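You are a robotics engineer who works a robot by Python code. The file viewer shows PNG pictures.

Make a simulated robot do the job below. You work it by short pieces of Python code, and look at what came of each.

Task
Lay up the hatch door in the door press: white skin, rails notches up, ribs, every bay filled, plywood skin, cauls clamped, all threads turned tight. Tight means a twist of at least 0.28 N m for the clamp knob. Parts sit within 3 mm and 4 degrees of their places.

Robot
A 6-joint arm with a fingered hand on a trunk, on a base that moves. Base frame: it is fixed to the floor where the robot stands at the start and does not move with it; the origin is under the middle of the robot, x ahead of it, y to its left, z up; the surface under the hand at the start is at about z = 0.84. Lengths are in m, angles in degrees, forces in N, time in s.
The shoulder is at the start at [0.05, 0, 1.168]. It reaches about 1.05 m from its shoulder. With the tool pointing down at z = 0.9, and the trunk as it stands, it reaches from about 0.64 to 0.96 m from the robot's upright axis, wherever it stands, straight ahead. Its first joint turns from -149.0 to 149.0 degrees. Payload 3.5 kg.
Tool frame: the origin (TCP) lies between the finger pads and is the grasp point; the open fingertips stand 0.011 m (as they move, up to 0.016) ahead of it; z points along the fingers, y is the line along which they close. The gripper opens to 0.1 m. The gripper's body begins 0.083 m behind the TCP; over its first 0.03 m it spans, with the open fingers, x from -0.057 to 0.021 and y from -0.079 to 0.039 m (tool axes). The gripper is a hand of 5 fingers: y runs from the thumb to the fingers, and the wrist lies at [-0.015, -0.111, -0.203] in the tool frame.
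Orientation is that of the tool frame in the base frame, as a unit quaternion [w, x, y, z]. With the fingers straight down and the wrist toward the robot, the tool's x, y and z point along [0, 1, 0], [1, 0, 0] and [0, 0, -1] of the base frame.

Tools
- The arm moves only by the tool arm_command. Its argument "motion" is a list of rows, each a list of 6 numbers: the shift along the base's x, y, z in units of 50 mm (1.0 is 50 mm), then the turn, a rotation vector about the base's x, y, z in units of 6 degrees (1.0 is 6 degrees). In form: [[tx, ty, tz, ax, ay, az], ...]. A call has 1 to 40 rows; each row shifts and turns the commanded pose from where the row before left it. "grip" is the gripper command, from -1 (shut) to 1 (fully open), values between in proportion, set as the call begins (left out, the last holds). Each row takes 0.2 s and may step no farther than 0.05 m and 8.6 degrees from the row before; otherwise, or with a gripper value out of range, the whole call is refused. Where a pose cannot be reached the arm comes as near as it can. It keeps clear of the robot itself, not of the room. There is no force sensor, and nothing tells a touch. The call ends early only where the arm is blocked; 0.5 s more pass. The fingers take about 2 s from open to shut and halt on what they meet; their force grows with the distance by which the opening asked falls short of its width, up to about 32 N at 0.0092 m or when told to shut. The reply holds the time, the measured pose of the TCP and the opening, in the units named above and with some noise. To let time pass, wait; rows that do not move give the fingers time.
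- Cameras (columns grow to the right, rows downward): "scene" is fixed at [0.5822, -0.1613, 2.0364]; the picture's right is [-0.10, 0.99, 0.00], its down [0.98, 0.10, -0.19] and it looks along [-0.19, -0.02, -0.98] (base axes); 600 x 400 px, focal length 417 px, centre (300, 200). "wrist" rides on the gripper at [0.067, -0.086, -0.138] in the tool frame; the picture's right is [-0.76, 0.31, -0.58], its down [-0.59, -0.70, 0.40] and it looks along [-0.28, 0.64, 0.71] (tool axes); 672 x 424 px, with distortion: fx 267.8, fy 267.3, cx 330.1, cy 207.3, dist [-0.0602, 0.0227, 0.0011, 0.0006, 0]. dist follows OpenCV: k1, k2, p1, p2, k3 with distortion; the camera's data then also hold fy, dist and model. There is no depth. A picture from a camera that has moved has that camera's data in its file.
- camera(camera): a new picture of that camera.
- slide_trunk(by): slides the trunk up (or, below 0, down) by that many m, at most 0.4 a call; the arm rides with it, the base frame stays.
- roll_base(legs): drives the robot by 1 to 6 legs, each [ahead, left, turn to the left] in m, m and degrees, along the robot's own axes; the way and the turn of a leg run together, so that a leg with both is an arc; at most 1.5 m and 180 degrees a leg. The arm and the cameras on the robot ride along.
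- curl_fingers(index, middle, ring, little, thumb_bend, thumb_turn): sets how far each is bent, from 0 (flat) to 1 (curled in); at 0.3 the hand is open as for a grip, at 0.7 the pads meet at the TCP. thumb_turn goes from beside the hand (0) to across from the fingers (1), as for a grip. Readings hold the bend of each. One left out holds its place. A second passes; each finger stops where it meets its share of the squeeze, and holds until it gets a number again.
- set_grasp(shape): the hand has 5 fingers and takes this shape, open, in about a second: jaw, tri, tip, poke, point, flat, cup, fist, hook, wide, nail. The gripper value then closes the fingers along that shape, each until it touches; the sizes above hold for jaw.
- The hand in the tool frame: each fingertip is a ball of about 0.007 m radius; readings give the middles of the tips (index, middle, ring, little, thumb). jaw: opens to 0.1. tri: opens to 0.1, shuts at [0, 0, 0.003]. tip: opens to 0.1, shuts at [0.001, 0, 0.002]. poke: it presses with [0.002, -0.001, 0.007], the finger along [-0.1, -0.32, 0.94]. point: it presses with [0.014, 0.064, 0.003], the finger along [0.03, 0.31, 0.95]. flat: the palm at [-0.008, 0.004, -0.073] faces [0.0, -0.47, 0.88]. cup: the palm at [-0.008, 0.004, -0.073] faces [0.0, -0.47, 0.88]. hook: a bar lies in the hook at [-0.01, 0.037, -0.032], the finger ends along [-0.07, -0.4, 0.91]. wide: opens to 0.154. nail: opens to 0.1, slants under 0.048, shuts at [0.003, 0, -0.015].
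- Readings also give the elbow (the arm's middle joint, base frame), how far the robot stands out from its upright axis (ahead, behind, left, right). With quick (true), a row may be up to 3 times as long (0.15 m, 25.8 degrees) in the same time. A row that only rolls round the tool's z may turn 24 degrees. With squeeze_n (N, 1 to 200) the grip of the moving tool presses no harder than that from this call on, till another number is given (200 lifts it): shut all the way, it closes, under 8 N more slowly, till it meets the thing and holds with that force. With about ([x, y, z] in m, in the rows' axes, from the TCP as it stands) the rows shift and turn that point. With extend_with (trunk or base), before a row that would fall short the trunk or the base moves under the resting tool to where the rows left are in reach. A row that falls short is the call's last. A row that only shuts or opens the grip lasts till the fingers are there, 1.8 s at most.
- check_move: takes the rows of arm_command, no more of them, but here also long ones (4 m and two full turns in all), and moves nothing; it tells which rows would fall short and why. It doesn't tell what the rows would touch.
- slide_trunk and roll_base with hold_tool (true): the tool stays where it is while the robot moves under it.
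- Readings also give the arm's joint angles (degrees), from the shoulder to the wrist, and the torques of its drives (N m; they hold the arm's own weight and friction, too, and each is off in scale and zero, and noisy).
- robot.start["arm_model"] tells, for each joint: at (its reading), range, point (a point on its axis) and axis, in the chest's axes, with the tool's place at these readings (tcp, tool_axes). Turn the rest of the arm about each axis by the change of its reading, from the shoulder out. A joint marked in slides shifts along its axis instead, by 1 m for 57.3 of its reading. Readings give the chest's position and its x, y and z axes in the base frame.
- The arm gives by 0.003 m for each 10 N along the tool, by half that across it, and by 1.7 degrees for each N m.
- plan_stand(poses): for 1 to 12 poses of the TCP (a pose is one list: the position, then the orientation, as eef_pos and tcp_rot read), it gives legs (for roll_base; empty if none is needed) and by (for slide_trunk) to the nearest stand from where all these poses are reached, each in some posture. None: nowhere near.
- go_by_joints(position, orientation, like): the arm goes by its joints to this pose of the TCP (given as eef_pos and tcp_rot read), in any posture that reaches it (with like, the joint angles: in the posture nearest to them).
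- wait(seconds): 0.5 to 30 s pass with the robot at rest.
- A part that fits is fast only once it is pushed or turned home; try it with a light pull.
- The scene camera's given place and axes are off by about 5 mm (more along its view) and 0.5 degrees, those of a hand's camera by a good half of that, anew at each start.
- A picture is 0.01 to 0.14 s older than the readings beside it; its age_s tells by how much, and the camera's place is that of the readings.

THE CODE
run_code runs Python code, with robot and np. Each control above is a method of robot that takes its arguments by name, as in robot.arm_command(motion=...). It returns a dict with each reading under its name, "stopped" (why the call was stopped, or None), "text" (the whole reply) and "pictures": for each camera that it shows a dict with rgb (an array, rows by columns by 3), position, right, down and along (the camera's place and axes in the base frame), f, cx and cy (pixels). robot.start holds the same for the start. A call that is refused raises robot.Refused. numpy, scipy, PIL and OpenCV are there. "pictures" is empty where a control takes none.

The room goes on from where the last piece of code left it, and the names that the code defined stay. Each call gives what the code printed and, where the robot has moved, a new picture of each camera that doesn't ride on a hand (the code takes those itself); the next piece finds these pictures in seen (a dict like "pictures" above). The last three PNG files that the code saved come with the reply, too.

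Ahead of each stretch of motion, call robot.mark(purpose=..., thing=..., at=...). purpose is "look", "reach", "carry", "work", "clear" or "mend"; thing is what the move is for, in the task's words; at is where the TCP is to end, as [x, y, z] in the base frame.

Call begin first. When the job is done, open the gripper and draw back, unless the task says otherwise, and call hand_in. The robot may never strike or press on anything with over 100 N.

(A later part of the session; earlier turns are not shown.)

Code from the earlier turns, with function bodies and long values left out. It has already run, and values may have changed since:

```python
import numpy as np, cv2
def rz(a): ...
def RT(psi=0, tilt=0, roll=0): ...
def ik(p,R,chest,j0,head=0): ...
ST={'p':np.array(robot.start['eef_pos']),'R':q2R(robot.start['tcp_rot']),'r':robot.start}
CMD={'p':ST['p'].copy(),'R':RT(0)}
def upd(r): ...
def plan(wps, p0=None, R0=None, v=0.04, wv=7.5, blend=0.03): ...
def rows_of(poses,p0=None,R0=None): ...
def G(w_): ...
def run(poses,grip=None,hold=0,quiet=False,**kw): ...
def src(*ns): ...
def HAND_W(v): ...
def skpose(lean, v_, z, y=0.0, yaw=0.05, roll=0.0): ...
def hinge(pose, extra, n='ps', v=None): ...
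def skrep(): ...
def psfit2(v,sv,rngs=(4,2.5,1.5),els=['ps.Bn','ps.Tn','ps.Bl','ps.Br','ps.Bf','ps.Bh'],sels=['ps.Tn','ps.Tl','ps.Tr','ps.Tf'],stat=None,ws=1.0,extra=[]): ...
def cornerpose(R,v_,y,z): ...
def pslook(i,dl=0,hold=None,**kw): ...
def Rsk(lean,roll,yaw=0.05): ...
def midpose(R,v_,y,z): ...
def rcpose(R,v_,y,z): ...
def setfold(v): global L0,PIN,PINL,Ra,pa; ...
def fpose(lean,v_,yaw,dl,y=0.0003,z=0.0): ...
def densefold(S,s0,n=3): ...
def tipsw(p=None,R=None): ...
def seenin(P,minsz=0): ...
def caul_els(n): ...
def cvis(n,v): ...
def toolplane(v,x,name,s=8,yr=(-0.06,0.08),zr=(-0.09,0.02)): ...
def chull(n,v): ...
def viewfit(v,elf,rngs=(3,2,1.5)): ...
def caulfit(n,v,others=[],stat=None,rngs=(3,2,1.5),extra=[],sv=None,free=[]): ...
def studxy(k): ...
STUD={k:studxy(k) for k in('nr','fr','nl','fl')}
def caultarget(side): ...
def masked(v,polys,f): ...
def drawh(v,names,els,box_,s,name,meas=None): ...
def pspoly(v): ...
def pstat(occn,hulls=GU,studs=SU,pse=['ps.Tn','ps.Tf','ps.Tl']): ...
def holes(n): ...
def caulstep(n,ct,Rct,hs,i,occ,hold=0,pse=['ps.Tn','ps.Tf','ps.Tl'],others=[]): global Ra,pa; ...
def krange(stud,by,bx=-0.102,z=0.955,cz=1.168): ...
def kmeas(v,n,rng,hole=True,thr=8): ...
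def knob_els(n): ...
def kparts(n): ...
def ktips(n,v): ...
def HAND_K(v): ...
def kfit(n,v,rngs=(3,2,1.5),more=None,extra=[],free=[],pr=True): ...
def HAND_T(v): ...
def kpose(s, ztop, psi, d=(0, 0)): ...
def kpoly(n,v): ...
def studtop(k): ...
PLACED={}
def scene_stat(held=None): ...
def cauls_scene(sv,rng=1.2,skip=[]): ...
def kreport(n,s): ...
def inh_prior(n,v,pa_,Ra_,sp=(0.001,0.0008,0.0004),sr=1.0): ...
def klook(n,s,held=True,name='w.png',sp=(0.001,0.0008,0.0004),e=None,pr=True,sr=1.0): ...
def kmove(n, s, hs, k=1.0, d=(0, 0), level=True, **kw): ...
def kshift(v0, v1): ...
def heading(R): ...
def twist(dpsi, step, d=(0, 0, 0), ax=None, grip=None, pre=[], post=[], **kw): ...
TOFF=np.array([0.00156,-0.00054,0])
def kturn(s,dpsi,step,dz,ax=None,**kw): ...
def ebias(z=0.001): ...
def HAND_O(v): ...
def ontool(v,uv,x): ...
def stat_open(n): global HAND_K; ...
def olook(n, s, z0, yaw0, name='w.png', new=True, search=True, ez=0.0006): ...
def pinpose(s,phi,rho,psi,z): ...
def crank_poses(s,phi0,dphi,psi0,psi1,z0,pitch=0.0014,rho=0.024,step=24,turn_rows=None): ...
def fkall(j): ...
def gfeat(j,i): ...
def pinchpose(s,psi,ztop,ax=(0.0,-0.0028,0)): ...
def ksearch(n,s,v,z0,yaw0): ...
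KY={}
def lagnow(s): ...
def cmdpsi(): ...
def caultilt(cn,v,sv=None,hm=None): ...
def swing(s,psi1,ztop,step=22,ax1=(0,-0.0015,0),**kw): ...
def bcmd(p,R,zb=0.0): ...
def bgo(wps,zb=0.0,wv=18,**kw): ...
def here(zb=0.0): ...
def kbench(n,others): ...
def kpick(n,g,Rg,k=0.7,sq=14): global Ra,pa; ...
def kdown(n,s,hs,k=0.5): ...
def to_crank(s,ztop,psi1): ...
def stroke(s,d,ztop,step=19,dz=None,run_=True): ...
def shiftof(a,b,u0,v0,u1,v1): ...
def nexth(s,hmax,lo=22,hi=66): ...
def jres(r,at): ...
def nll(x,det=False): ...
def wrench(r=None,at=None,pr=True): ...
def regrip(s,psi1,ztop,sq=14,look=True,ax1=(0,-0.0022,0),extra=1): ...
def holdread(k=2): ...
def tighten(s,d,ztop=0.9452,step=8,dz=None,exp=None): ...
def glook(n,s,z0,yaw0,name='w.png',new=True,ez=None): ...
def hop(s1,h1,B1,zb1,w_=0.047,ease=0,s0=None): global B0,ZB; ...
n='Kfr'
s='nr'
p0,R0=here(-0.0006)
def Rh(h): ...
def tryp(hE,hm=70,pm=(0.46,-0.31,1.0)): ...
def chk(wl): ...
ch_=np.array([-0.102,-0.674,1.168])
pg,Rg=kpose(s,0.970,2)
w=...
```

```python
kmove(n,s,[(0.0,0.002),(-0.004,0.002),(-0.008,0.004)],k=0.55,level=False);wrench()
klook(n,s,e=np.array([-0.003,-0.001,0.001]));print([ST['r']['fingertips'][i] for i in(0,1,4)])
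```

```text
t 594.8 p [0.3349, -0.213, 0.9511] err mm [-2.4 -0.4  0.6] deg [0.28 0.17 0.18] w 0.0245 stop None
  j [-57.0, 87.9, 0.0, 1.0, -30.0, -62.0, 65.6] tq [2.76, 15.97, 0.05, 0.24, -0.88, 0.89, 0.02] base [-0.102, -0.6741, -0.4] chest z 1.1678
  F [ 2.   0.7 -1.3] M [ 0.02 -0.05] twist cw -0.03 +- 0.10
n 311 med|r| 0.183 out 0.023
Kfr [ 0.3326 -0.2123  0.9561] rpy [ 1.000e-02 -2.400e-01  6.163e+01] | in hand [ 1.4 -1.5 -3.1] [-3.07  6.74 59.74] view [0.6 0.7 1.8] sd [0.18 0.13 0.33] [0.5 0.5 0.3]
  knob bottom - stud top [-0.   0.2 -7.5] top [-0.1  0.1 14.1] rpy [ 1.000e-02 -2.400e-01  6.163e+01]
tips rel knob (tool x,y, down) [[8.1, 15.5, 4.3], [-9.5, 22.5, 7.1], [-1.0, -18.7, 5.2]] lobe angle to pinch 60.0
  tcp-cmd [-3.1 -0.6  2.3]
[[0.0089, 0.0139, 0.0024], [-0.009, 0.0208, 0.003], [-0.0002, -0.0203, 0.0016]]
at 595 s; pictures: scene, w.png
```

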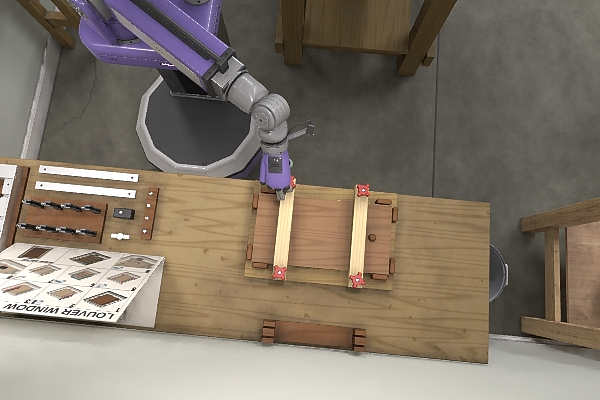

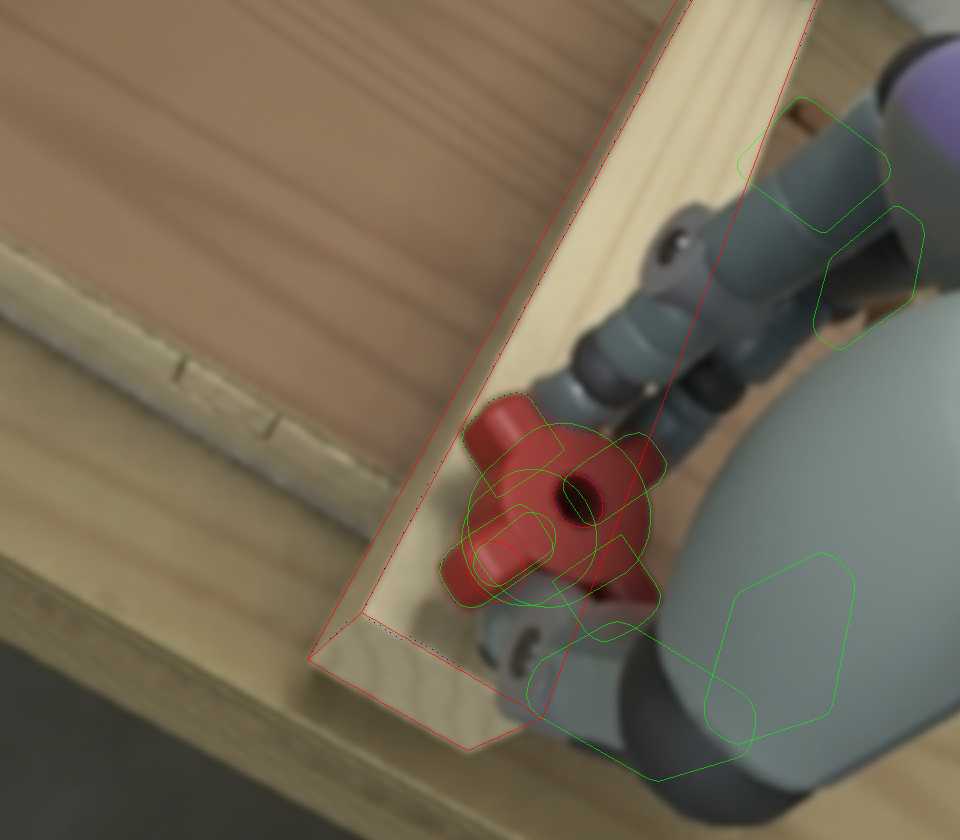

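```python
kmove(n,s,[(-0.0138,0.003)],k=0.5,level=False);wrench()
klook(n,s,e=np.array([-0.003,-0.0007,0.0015]));print([ST['r']['fingertips'][i] for i in(0,1,4)])
```

```text
t 595.7 p [0.3345, -0.2135, 0.946] err mm [-2.8 -0.8  1.8] deg [0.28 0.16 0.34] w 0.0247 stop None
  j [-57.0, 87.2, 0.0, 1.0, -30.3, -61.4, 66.0] tq [2.93, 11.59, 0.12, 0.07, -0.35, 0.1, -0.13] base [-0.102, -0.6741, -0.4] chest z 1.1679
  F [ 2.2  0.3 -9.6] M [ 0.03 -0.05] twist cw -0.05 +- 0.10
n 307 med|r| 0.202 out 0.023
Kfr [ 0.3321 -0.2127  0.9508] rpy [-0.24 -1.27 62.84] | in hand [ 1.3 -1.7 -3.3] [-3.16  5.83 60.97] view [0.7 0.4 2.3] sd [0.18 0.12 0.32] [0.5 0.5 0.3]
  knob bottom - stud top [ -0.3   0.1 -12.8] top [-0.6 -0.3  8.8] rpy [-0.24 -1.27 62.84]
tips rel knob (tool x,y, down) [[8.2, 15.4, 5.1], [-9.4, 22.6, 7.2], [-0.4, -17.4, 6.7]] lobe angle to pinch 61.1
  tcp-cmd [-3.4 -0.8  3.2]
[[0.0087, 0.0136, 0.0031], [-0.009, 0.0208, 0.003], [0.0, -0.0192, 0.003]]
at 596 s; pictures: scene, w.png
```

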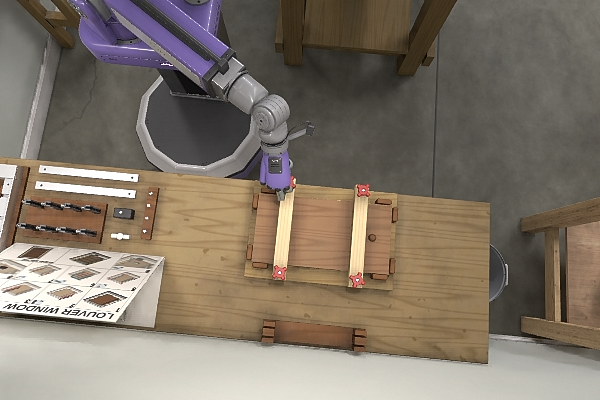

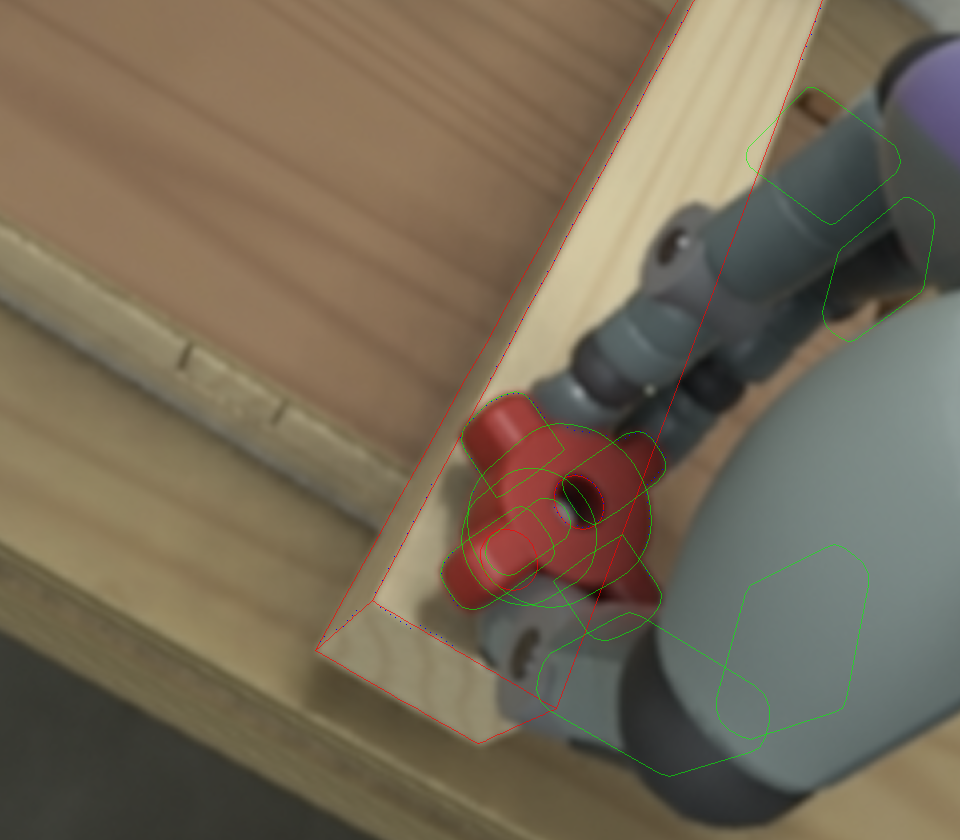

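```python
PLACED['nr']=n;KY['nr']=62.84;pa=np.array([0.0013,-0.0017,-0.0033]);B0=np.array([-0.0026,-0.0022,0.]);ZB=0.0012
print(cmdpsi())
stroke(s,-66,0.9506,step=8.3,dz=0.0002)
```

```text
1.7747564253698227
  axis trim [0.4 0.1 0.2]
  t 597.7 j [-61.9, 87.8, 0.0, 7.9, -35.5, -103.7, 124.2] [[0.0087, 0.0136, 0.0031], [-0.009, 0.0208, 0.003], [-0.0008, -0.0199, 0.0021]]
  F [ 4.7  1.3 -3.7] M [-0.12  0.06] twist cw 0.06 +- 0.09
WK87 knob top 0.9505 (sd 0.30) yaw -1.8 hand -63.9 | tcp-cmd [-1.5 -0.9  2.5] model [-1.4 -1.   1.4] w 0.0237
tips rel knob (tool x,y, down) [[8.5, 15.4, 5.3], [-9.0, 22.6, 7.5], [-1.0, -18.1, 6.1]] lobe angle to pinch 62.1
at 598 s; pictures: scene, w.png
```

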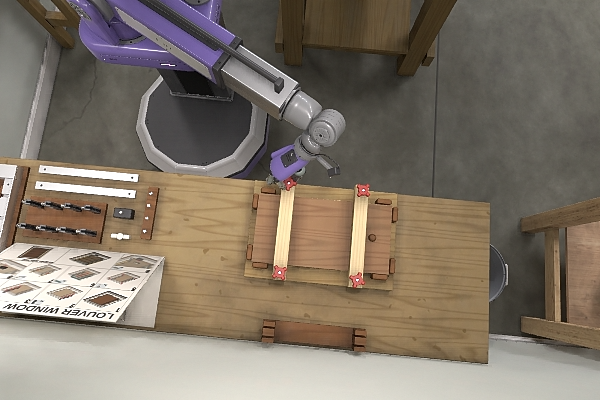

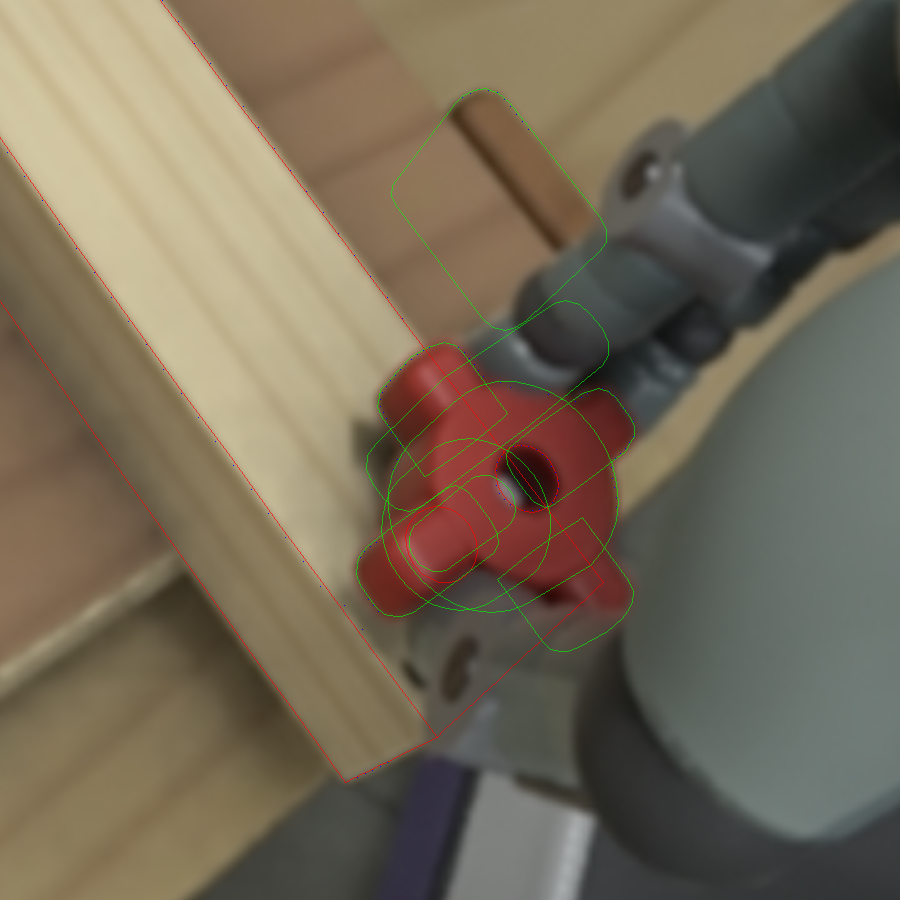

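```python
h=nexth(s,166);zt=0.9505;ax1=(0,-0.0022,0);print(h)
pre=[pinchpose(s,cmdpsi()+4,zt,ax1)]
# test the way first
ax=np.array(ax1)+TOFF;pp,RR=pre[0];c0=pp+RR@ax;d_=h-(cmdpsi()+4);N=int(np.ceil(d_/22));P_=pre+[(c0-rz(d_*i/N)@RR@ax,rz(d_*i/N)@RR) for i in range(1,N+1)]
t=robot.check_move(motion=rows_of(P_))['text'];print(t.split('\n')[0])
if 'every row' in t:
    robot.mark(purpose='reach',thing='clamp knob',at=[float(STUD[s][0]),float(STUD[s][1]),zt-0.0035])
    r=robot.arm_command(motion=[[0.]*6],grip=G(0.049));upd(r)
    run(P_,quiet=True);wrench();glook(n,s,zt,KY[s],name='a.png')
```

```text
156.0
every row is in reach
  F [-0.9  0.2 -2.3] M [ 0.01 -0.05] twist cw -0.05 +- 0.09
WK88 knob top 0.9506 (sd 0.22) yaw -2.1 hand 156.1 | tcp-cmd [-0.7 -4.2  0.6] model [-2.7 -3.8  1.2] w 0.0501
tips rel knob (tool x,y, down) [[7.8, 31.2, 7.9], [-10.1, 31.3, 7.7], [-1.2, -33.0, 7.3]] lobe angle to pinch 21.7
at 602 s; pictures: scene, a.png
```

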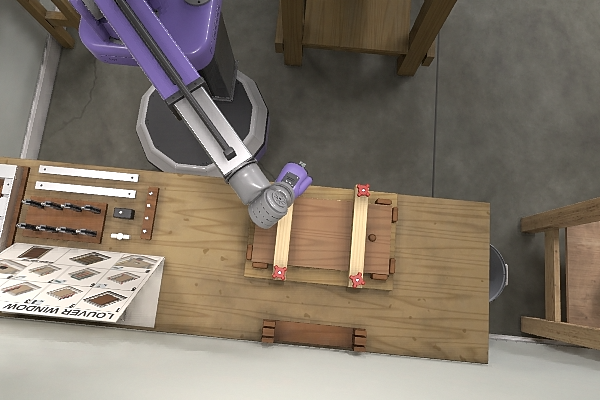

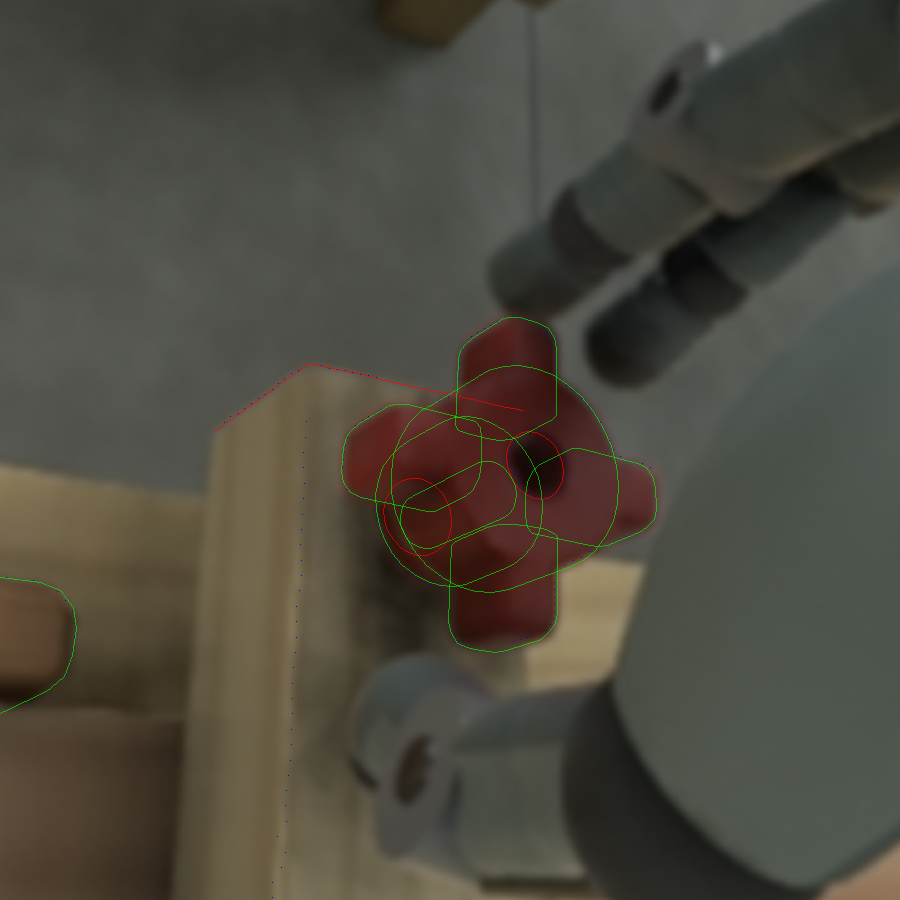

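```python
pa=np.array([-0.0005,-0.0028,-0.0035]);B0=np.array([-0.0021,-0.0023,0.]);ZB=0.0009
r=robot.arm_command(motion=[[0.]*6]*2,grip=-1,squeeze_n=14);upd(r);print(r['gripper_width'],[r['fingertips'][i] for i in(0,1,4)]);wrench()
stroke(s,-66-cmdpsi(),0.9498)
```

```text
0.0348 [[0.0094, 0.0259, 0.0043], [-0.009, 0.0169, 0.0041], [-0.0001, -0.0306, 0.0029]]
  F [ 0.8 -0.5 -0.4] M [0.01 0.01] twist cw -0.01 +- 0.09
  axis trim [-1.2 -0.1 -0.9]
  t 606.6 j [-59.8, 88.4, 0.0, 9.3, -31.3, -109.1, 121.0] [[0.0096, 0.0186, 0.0041], [-0.0093, 0.0111, 0.0044], [0.0011, -0.0208, 0.0019]]
  F [-3.4 -1.  -0.3] M [0.05 0.06] twist cw -0.02 +- 0.09
WK89 knob top 0.9500 (sd 0.28) yaw -214.8 hand -66.5 | tcp-cmd [ 1.  -1.   1.8] model [-0.9 -1.2  0.9] w 0.0212
tips rel knob (tool x,y, down) [[12.4, 22.5, 7.3], [-6.5, 15.0, 7.7], [3.9, -16.9, 5.2]] lobe angle to pinch 31.7
at 607 s; pictures: scene, w.png
```

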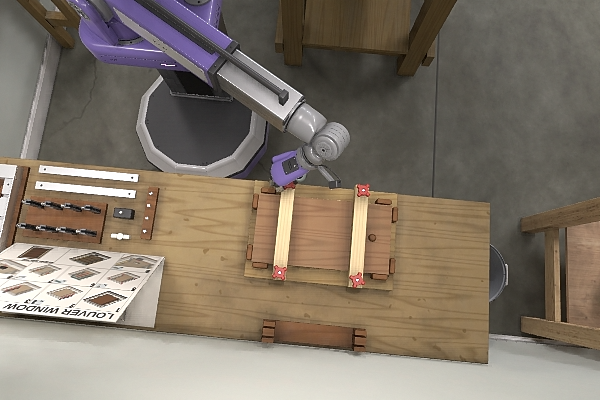

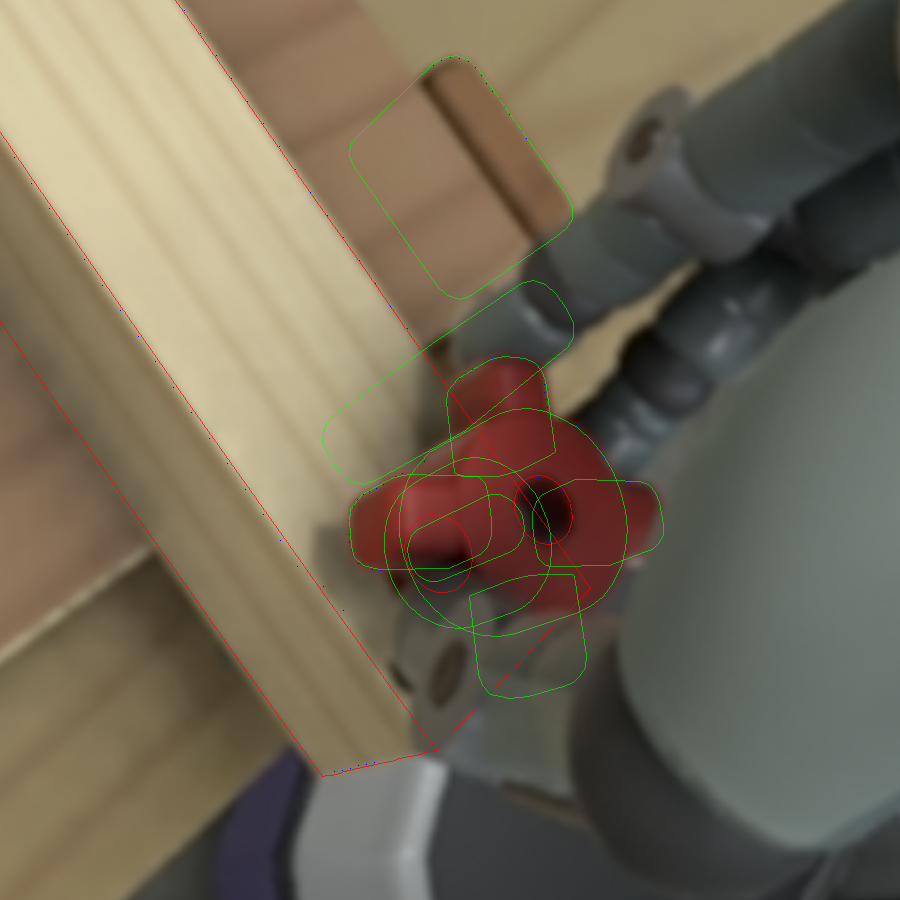

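```python
B0=np.array([-0.0013,-0.0023,0.]);Y0=62.84
zest=lambda:0.9508+0.00125*(KY['nr']-Y0)/360
for i in range(2):
    h=nexth(s,166,lo=26,hi=66);print('== h',h,'z',round(zest(),4))
    regrip(s,h,zest(),extra=2);stroke(s,-66-cmdpsi(),zest()-0.0008)
print(KY[s]-Y0,zest())
```

```text
== h 119.0 z 0.9498
WK90 knob top 0.9500 (sd 0.27) yaw -217.2 hand 118.9 | tcp-cmd [-1.5 -3.   1.2] model [-2.4 -3.5  0.9] w 0.0518
tips rel knob (tool x,y, down) [[7.7, 34.3, 7.9], [-10.2, 33.2, 7.7], [-1.9, -30.6, 6.7]] lobe angle to pinch 23.9
  pinch t 613.0 w 0.031 [[0.0072, 0.0281, 0.0047], [-0.0083, 0.0136, 0.0036], [0.0006, -0.0277, 0.0032]]
  F [ 1.9  0.8 -1.6] M [-0.04  0.04] twist cw 0.01 +- 0.09
  axis trim [-0.7  0.3 -0.8]
  t 615.5 j [-60.0, 88.3, 0.0, 9.3, -31.5, -109.1, 121.2] [[0.0078, 0.0205, 0.0043], [-0.0056, 0.0099, 0.0052], [0.0002, -0.0222, 0.003]]
  F [-4.5  0.5 -3.1] M [-0.06 -0.  ] twist cw -0.09 +- 0.09
WK91 knob top 0.9495 (sd 0.28) yaw -389.7 hand -66.5 | tcp-cmd [ 0.6 -1.9  1.9] model [-0.1 -1.2  0.9] w 0.0197
tips rel knob (tool x,y, down) [[9.1, 24.8, 7.1], [-4.3, 14.2, 8.1], [1.5, -17.9, 5.9]] lobe angle to pinch 36.7
== h 124.0 z 0.9492
WK92 knob top 0.9490 (sd 0.26) yaw -389.9 hand 124.2 | tcp-cmd [-1.5 -3.2  0.5] model [-2.3 -3.6  0.9] w 0.0505
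tips rel knob (tool x,y, down) [[7.5, 34.0, 7.7], [-10.3, 34.7, 8.0], [-0.9, -31.4, 6.6]] lobe angle to pinch 25.9
  pinch t 621.4 w 0.0348 [[0.0073, 0.0227, 0.0028], [-0.0088, 0.0136, 0.0034], [0.0014, -0.028, 0.0013]]
  F [2.1 0.6 0.7] M [ 0.04 -0.01] twist cw 0.07 +- 0.09
  axis trim [-0.7  0.2 -0.8]
  t 623.9 j [-59.8, 88.1, 0.0, 9.3, -31.4, -108.8, 121.2] [[0.0086, 0.019, 0.0033], [-0.0076, 0.0118, 0.0026], [-0.0004, -0.0238, 0.0009]]
  F [-3.8  2.2 -1.7] M [0.04 0.03] twist cw 0.09 +- 0.09
WK93 knob top 0.9490 (sd 0.29) yaw -570.4 hand -66.3 | tcp-cmd [ 1.8 -2.3  0.2] model [-0.1 -1.2  0.9] w 0.028
tips rel knob (tool x,y, down) [[10.8, 24.1, 8.0], [-5.4, 16.9, 7.4], [1.7, -18.7, 5.7]] lobe angle to pinch 35.9
-633.24 0.94860125
at 624 s; pictures: scene, a.png, w.png
```

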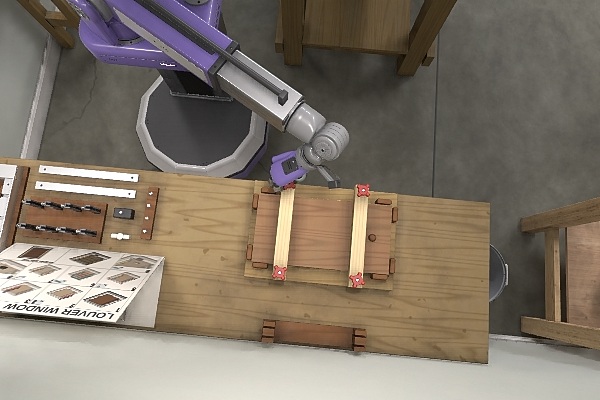

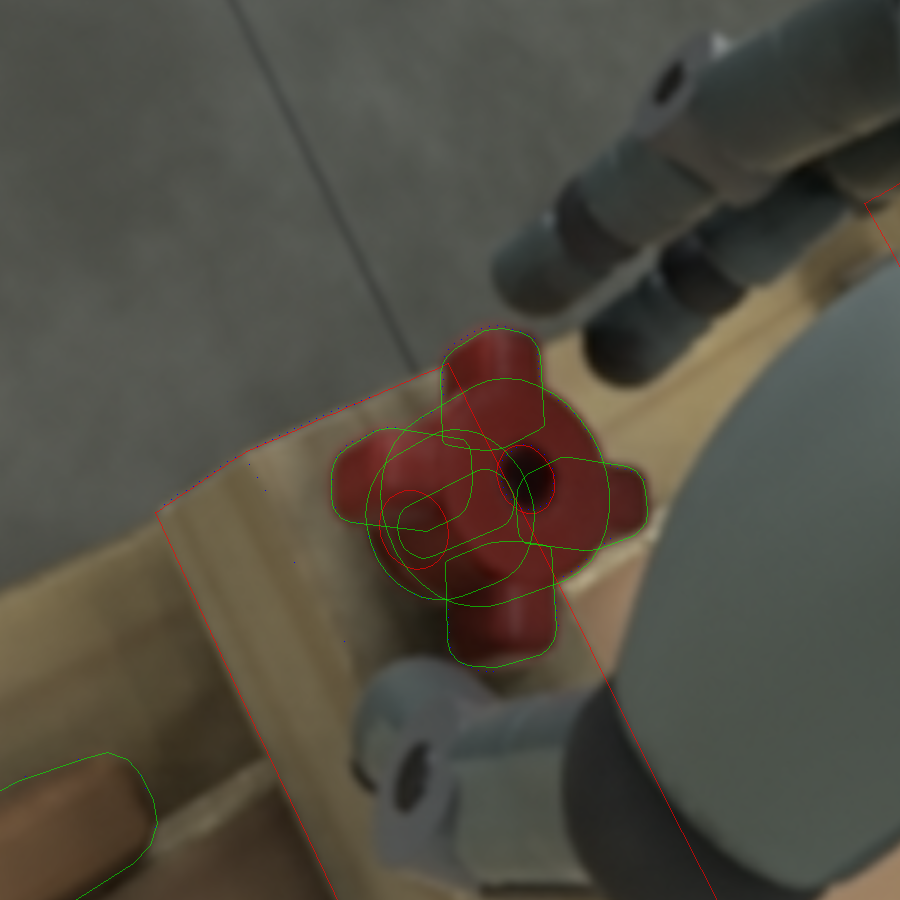

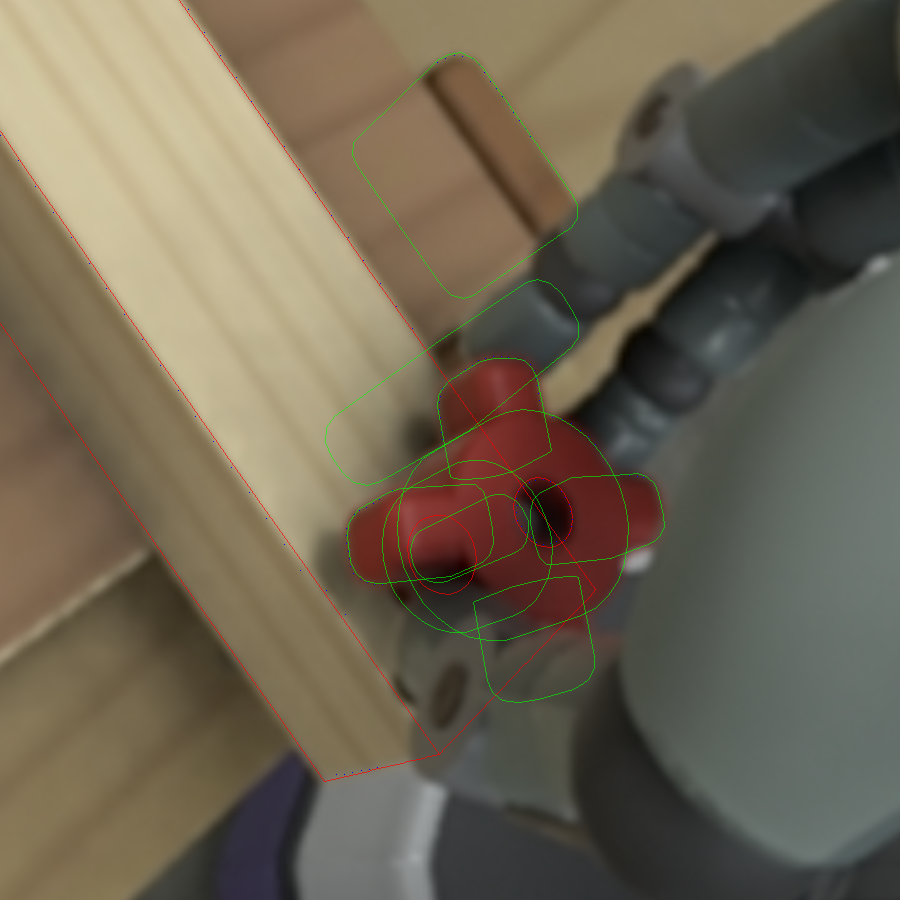

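```python
def reach_ok(h,zt):
    ax1=(0,-0.0022,0);ax=np.array(ax1)+TOFF;c0=CMD['p']+CMD['R']@ax;d_=h-cmdpsi();N=int(np.ceil(d_/22))
    P_=[(c0-rz(d_*i/N)@CMD['R']@ax,rz(d_*i/N)@CMD['R']) for i in range(1,N+1)]
    return 'every row' in robot.check_move(motion=rows_of(P_))['text']
B0=np.array([-0.0009,-0.0023,0.])
for i in range(2):
    h=nexth(s,171,lo=23,hi=69)
    if not reach_ok(h,zest()): h=nexth(s,164,lo=23,hi=69)
    print('== h',h,'z',round(zest(),4))
    regrip(s,h,zest(),extra=2);stroke(s,-67-cmdpsi(),zest()-0.0008)
print(KY[s]-Y0,zest())
```

```text
== h 171.0 z 0.9486
WK94 knob top 0.9497 (sd 0.22) yaw -571.1 hand 171.0 | tcp-cmd [-0.5 -3.2  0.2] model [-0.6 -3.9  0.9] w 0.0513
tips rel knob (tool x,y, down) [[8.1, 34.1, 9.4], [-8.9, 33.7, 10.3], [-0.3, -30.5, 7.8]] lobe angle to pinch 67.9
  pinch t 630.2 w 0.0259 [[0.0088, 0.0134, 0.0041], [-0.0067, 0.0214, 0.0036], [-0.002, -0.0217, 0.0027]]
  F [ 2.3 -2.3  0.8] M [-0.03 -0.03] twist cw 0.03 +- 0.09
  axis trim [-0.7 -0.4 -1. ]
  t 633.3 j [-59.8, 88.1, 0.0, 9.3, -30.7, -108.9, 121.6] [[0.0093, 0.0122, 0.0031], [-0.0079, 0.0191, 0.0038], [-0.0028, -0.0217, 0.0018]]
  F [ 6.4  7.8 -3.2] M [-0.02  0.08] twist cw 0.20 +- 0.09
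WK95 knob top 0.9479 (sd 0.27) yaw -805.6 hand -66.7 | tcp-cmd [-1.  -2.3  0.3] model [ 0.3 -1.2  0.9] w 0.0208
tips rel knob (tool x,y, down) [[8.7, 16.0, 7.6], [-8.5, 22.9, 8.4], [-3.4, -17.9, 6.0]] lobe angle to pinch 71.1
== h 161.0 z 0.9478
WK96 knob top 0.9482 (sd 0.22) yaw -805.8 hand 161.3 | tcp-cmd [-0.5 -3.6 -1. ] model [-0.9 -4.   0.9] w 0.0502
tips rel knob (tool x,y, down) [[7.7, 32.8, 10.1], [-9.3, 34.2, 10.0], [-1.2, -31.4, 9.4]] lobe angle to pinch 22.9
  pinch t 640.9 w 0.024 [[0.0089, 0.0215, 0.0043], [-0.0101, 0.0117, 0.0038], [0.0046, -0.021, 0.0021]]
  F [7.5 2.6 1.9] M [-0.03 -0.04] twist cw -0.06 +- 0.09
  axis trim [-0.7 -0.3 -1. ]
  t 644.0 j [-59.8, 88.0, 0.0, 9.4, -30.8, -109.1, 121.8] [[0.0092, 0.0197, 0.0037], [-0.0093, 0.0109, 0.0034], [0.0028, -0.022, 0.0014]]
  F [-4.6  1.8  1.1] M [ 0.09 -0.01] twist cw 0.01 +- 0.09
WK97 knob top 0.9470 (sd 0.28) yaw -1029.6 hand -67.1 | tcp-cmd [ 1.6 -1.5 -0.5] model [ 0.3 -1.2  0.9] w 0.0246
tips rel knob (tool x,y, down) [[11.1, 23.6, 8.8], [-7.4, 14.8, 8.6], [4.7, -18.1, 6.4]] lobe angle to pinch 27.5
-1092.4499999999998 0.9470067708333333
at 644 s; pictures: scene, a.png, w.png
```

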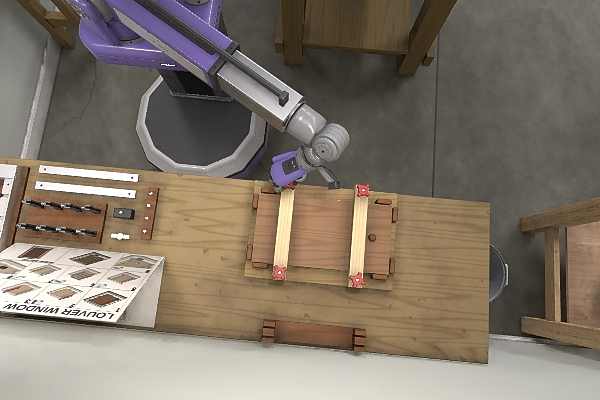

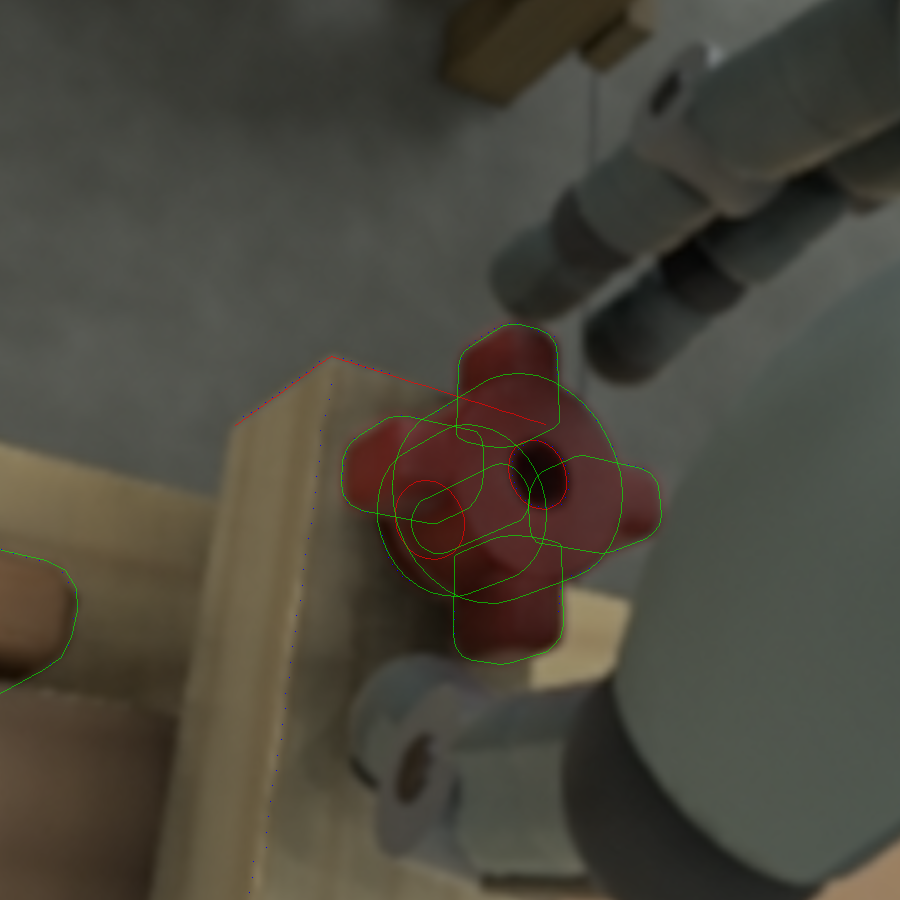

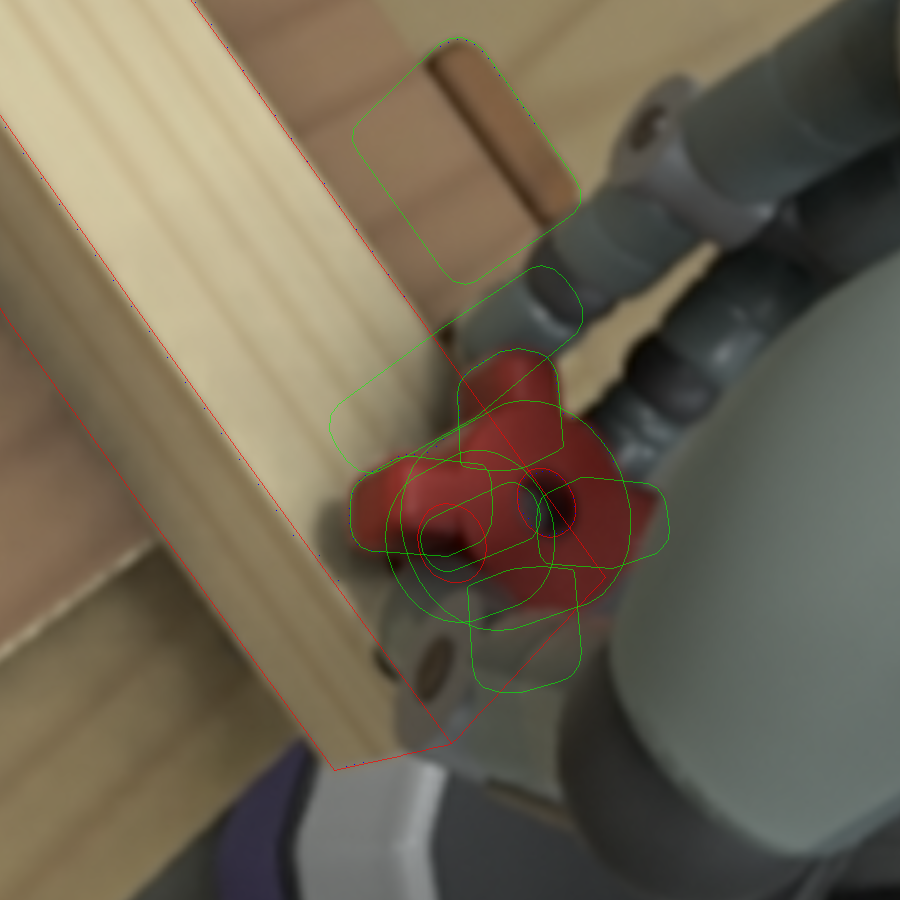

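```python
ZB=-0.0003
h=nexth(s,171,lo=26,hi=69);print('== h',h,'z',round(zest(),4))
regrip(s,h,zest(),extra=2);stroke(s,-67-cmdpsi(),zest()-0.0008)
print(KY[s]-Y0,zest())
```

```text
== h 171.0 z 0.947
WK98 knob top 0.9480 (sd 0.22) yaw -1031.4 hand 170.9 | tcp-cmd [-0.2 -3.9 -0.5] model [-0.6 -3.9 -0.3] w 0.05
tips rel knob (tool x,y, down) [[8.6, 33.3, 8.4], [-8.5, 34.5, 9.2], [-0.2, -31.1, 7.1]] lobe angle to pinch 57.7
  pinch t 650.6 w 0.0257 [[0.0092, 0.0149, 0.0045], [-0.0085, 0.0223, 0.0027], [0.0008, -0.0215, 0.0024]]
  F [ 1.  -0.8  0.2] M [0.05 0.02] twist cw 0.05 +- 0.09
  axis trim [-0.7 -0.4 -1. ]
  t 653.7 j [-59.9, 88.0, 0.0, 9.2, -30.7, -108.5, 122.0] [[0.0077, 0.0126, 0.0028], [-0.0089, 0.0204, 0.003], [-0.0018, -0.0195, 0.0018]]
  F [ 2.9 -1.5 -4. ] M [-0.    0.08] twist cw 0.17 +- 0.09
WK99 knob top 0.9462 (sd 0.28) yaw -1264.2 hand -66.9 | tcp-cmd [-0.6 -0.6 -0.4] model [ 0.3 -1.2 -0.3] w 0.0243
tips rel knob (tool x,y, down) [[8.2, 14.8, 6.6], [-8.4, 22.6, 7.1], [-1.4, -17.3, 5.4]] lobe angle to pinch 62.7
-1327.06 0.9461921527777778
at 654 s; pictures: scene, a.png, w.png
```

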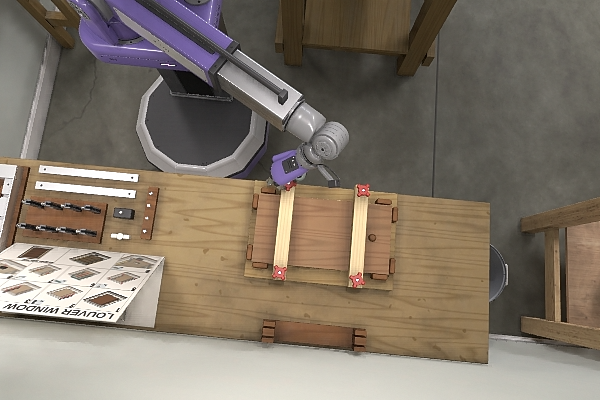

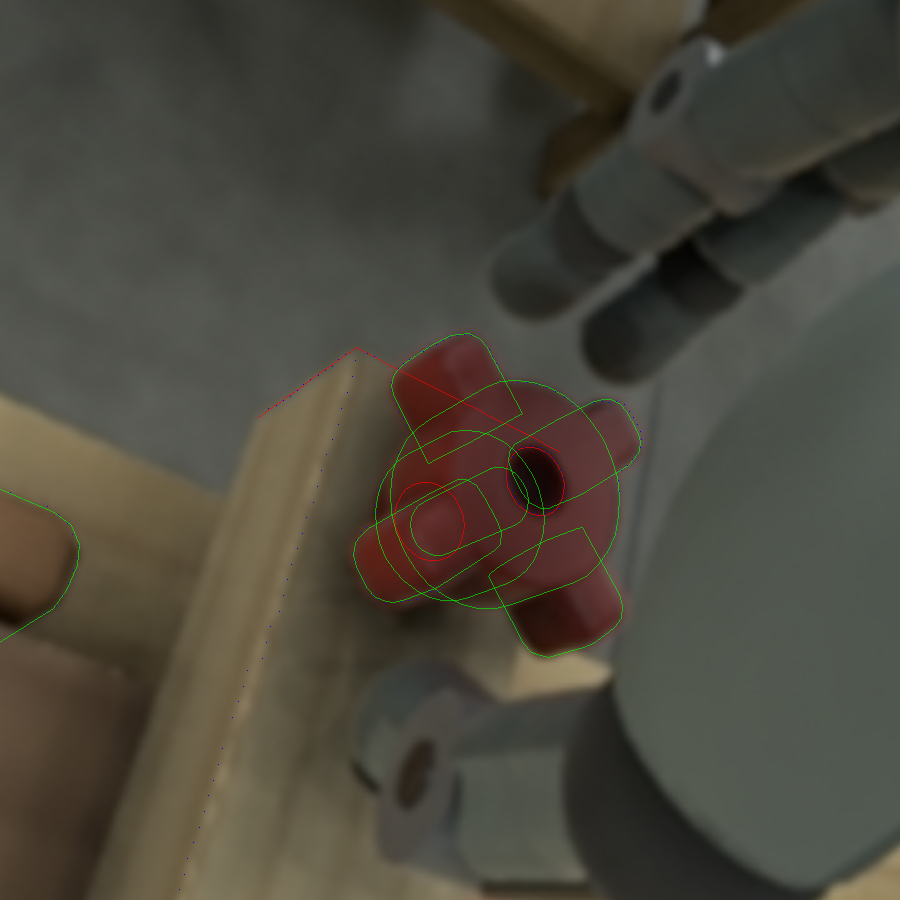

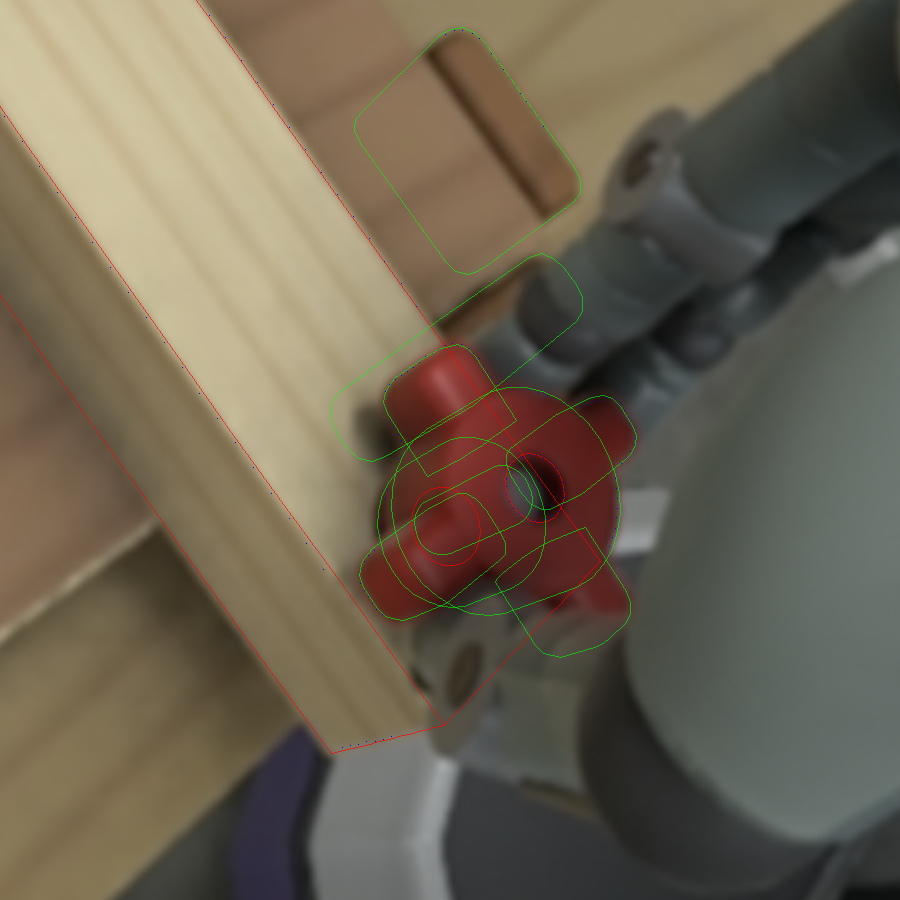

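```python
pa=np.array([-0.001,-0.003,-0.0035])
h=nexth(s,171,lo=26,hi=40);print('== h',h,'z',round(zest(),4))
regrip(s,h,zest(),sq=26,extra=2)
tighten(s,-135,ztop=0.9457,step=19,exp=None);print(KY[s]-Y0,zest(),cmdpsi())
```

```text
== h 149.0 z 0.9462
WK100 knob top 0.9465 (sd 0.23) yaw -1264.0 hand 149.2 | tcp-cmd [-0.4 -4.4 -1.4] model [-1.2 -3.9 -0.3] w 0.0517
tips rel knob (tool x,y, down) [[7.7, 32.2, 9.3], [-9.7, 32.9, 9.5], [-1.0, -32.0, 7.8]] lobe angle to pinch 26.8
  pinch t 660.1 w 0.0201 [[0.0101, 0.0201, 0.0037], [-0.0134, 0.0126, 0.0032], [0.0036, -0.0188, 0.0018]]
  F [13.   9.2  2.4] M [-0.1   0.05] twist cw -0.06 +- 0.09
  axis trim [-1.2 -0.4 -0.5]
  t 662.2 tq [5.5, 16.09, -0.05, -3.56, -2.35, -0.76, -0.42] [[0.0098, 0.019, 0.0043], [-0.0084, 0.0103, 0.0029], [0.0027, -0.0203, 0.0015]]
  F [ 3.1 -8.1  1.3] M [-0.09 -0.05] twist cw -0.01 +- 0.10
WK101 knob top 0.9448 (sd 0.27) yaw -1404.6 hand 13.9 | tcp-cmd [-1.1  0.4 -2.3] model [-1.8 -0.9 -0.3] w 0.0166
tips rel knob (tool x,y, down) [[12.5, 23.2, 8.8], [-5.7, 14.5, 7.6], [5.4, -16.1, 6.1]] lobe angle to pinch 21.4
  => hand -135, knob -140.6, twist -0.01
-1467.47 0.9457046180555555 13.99950430316408
at 663 s; pictures: scene, a.png, w.png
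```

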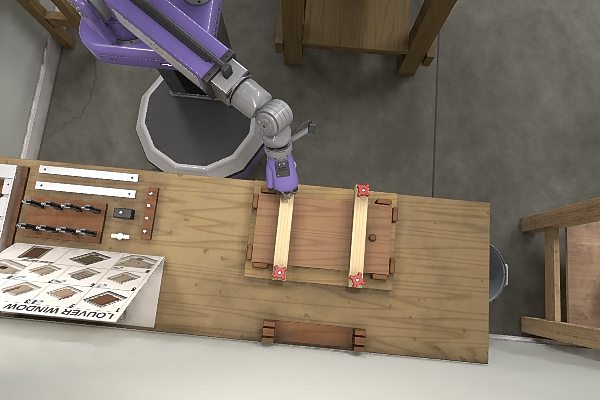

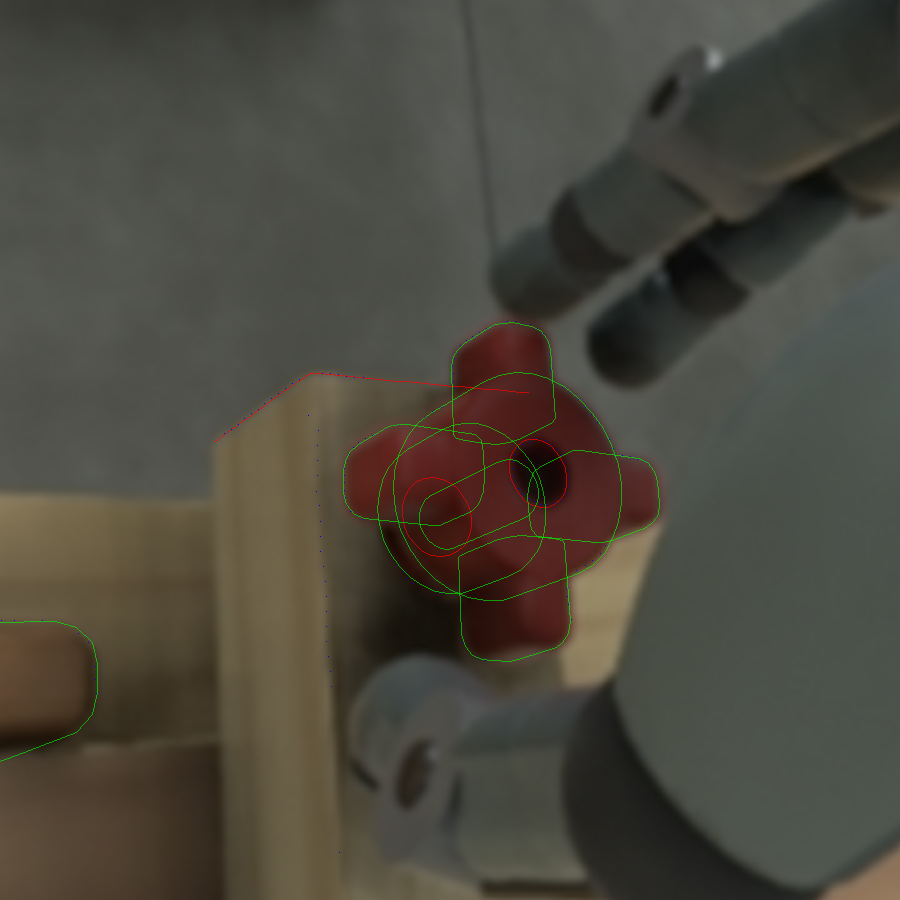

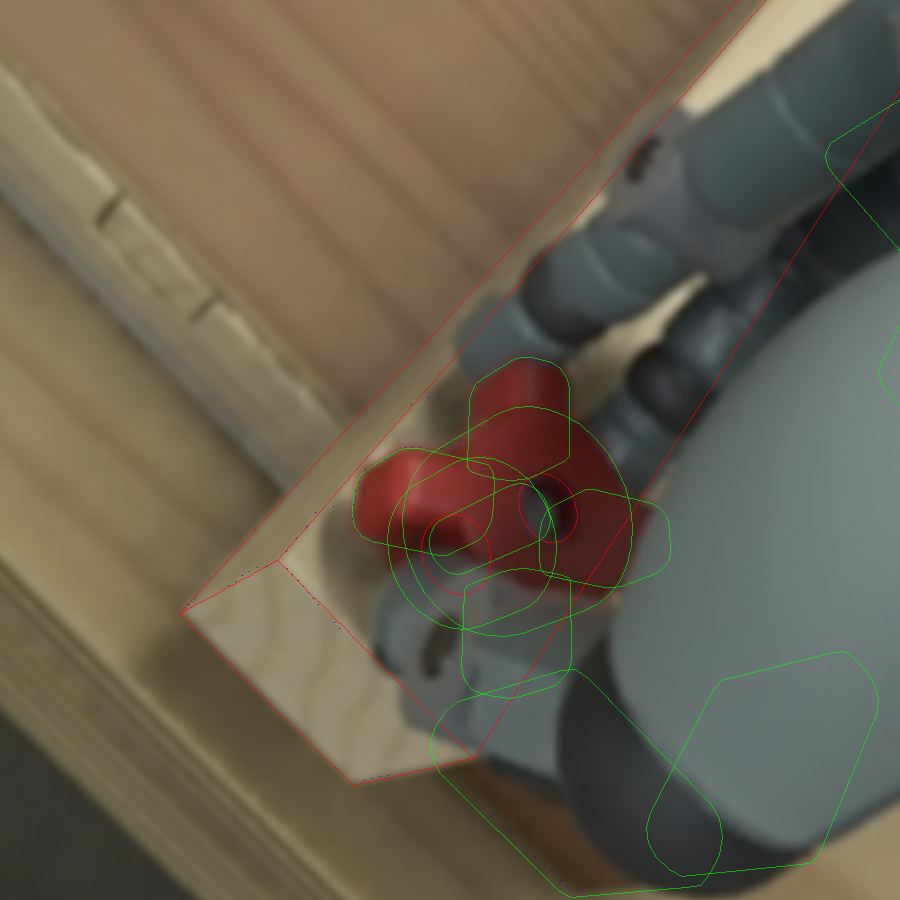

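```python
k,tw=tighten(s,-45,ztop=0.9455,step=15);print(KY[s]-Y0,zest(),cmdpsi())
if tw<0.25 and k<-35:
    k,tw=tighten(s,-36,ztop=0.9453,step=12);print(KY[s]-Y0,zest(),cmdpsi())
```

```text
axis trim [ 0.   0.  -0.2]
  t 664.3 tq [4.51, 16.05, -0.07, -4.92, -1.78, -1.67, -0.32] [[0.0094, 0.0176, 0.0044], [-0.0093, 0.0088, 0.0028], [0.0027, -0.0203, 0.0015]]
  F [-0.2 -8.3 -0.6] M [ 0.05 -0.06] twist cw -0.12 +- 0.09
WK102 knob top 0.9453 (sd 0.33) yaw -1447.7 hand -31.2 | tcp-cmd [ 1.1  0.1 -1.4] model [-0.6 -0.7 -0.3] w 0.0166
tips rel knob (tool x,y, down) [[12.1, 21.5, 8.7], [-6.6, 12.7, 7.2], [5.4, -16.4, 5.8]] lobe angle to pinch 23.5
  => hand -45, knob -43.1, twist -0.12
-1510.53 0.9455551041666667 -31.0001854343674
  axis trim [ 0.   0.  -0.1]
  t 665.5 tq [2.84, 17.73, -0.01, -4.5, -0.64, -1.74, -0.05] [[0.0094, 0.0176, 0.0044], [-0.0089, 0.01, 0.0029], [0.0012, -0.0205, 0.0026]]
  F [-3.2 -5.6 -1.5] M [ 0.14 -0.13] twist cw 0.05 +- 0.09
WK103 knob top 0.9453 (sd 0.31) yaw -1478.5 hand -67.0 | tcp-cmd [ 2.9 -1.3 -2.1] model [ 0.3 -1.2 -0.3] w 0.0169
tips rel knob (tool x,y, down) [[12.9, 21.7, 9.5], [-5.4, 14.1, 8.2], [4.7, -16.4, 7.7]] lobe angle to pinch 28.5
  => hand -36, knob -30.8, twist 0.05
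-1541.3 0.9454482638888889 -67.000000002561
at 665 s; pictures: scene, w.png
```

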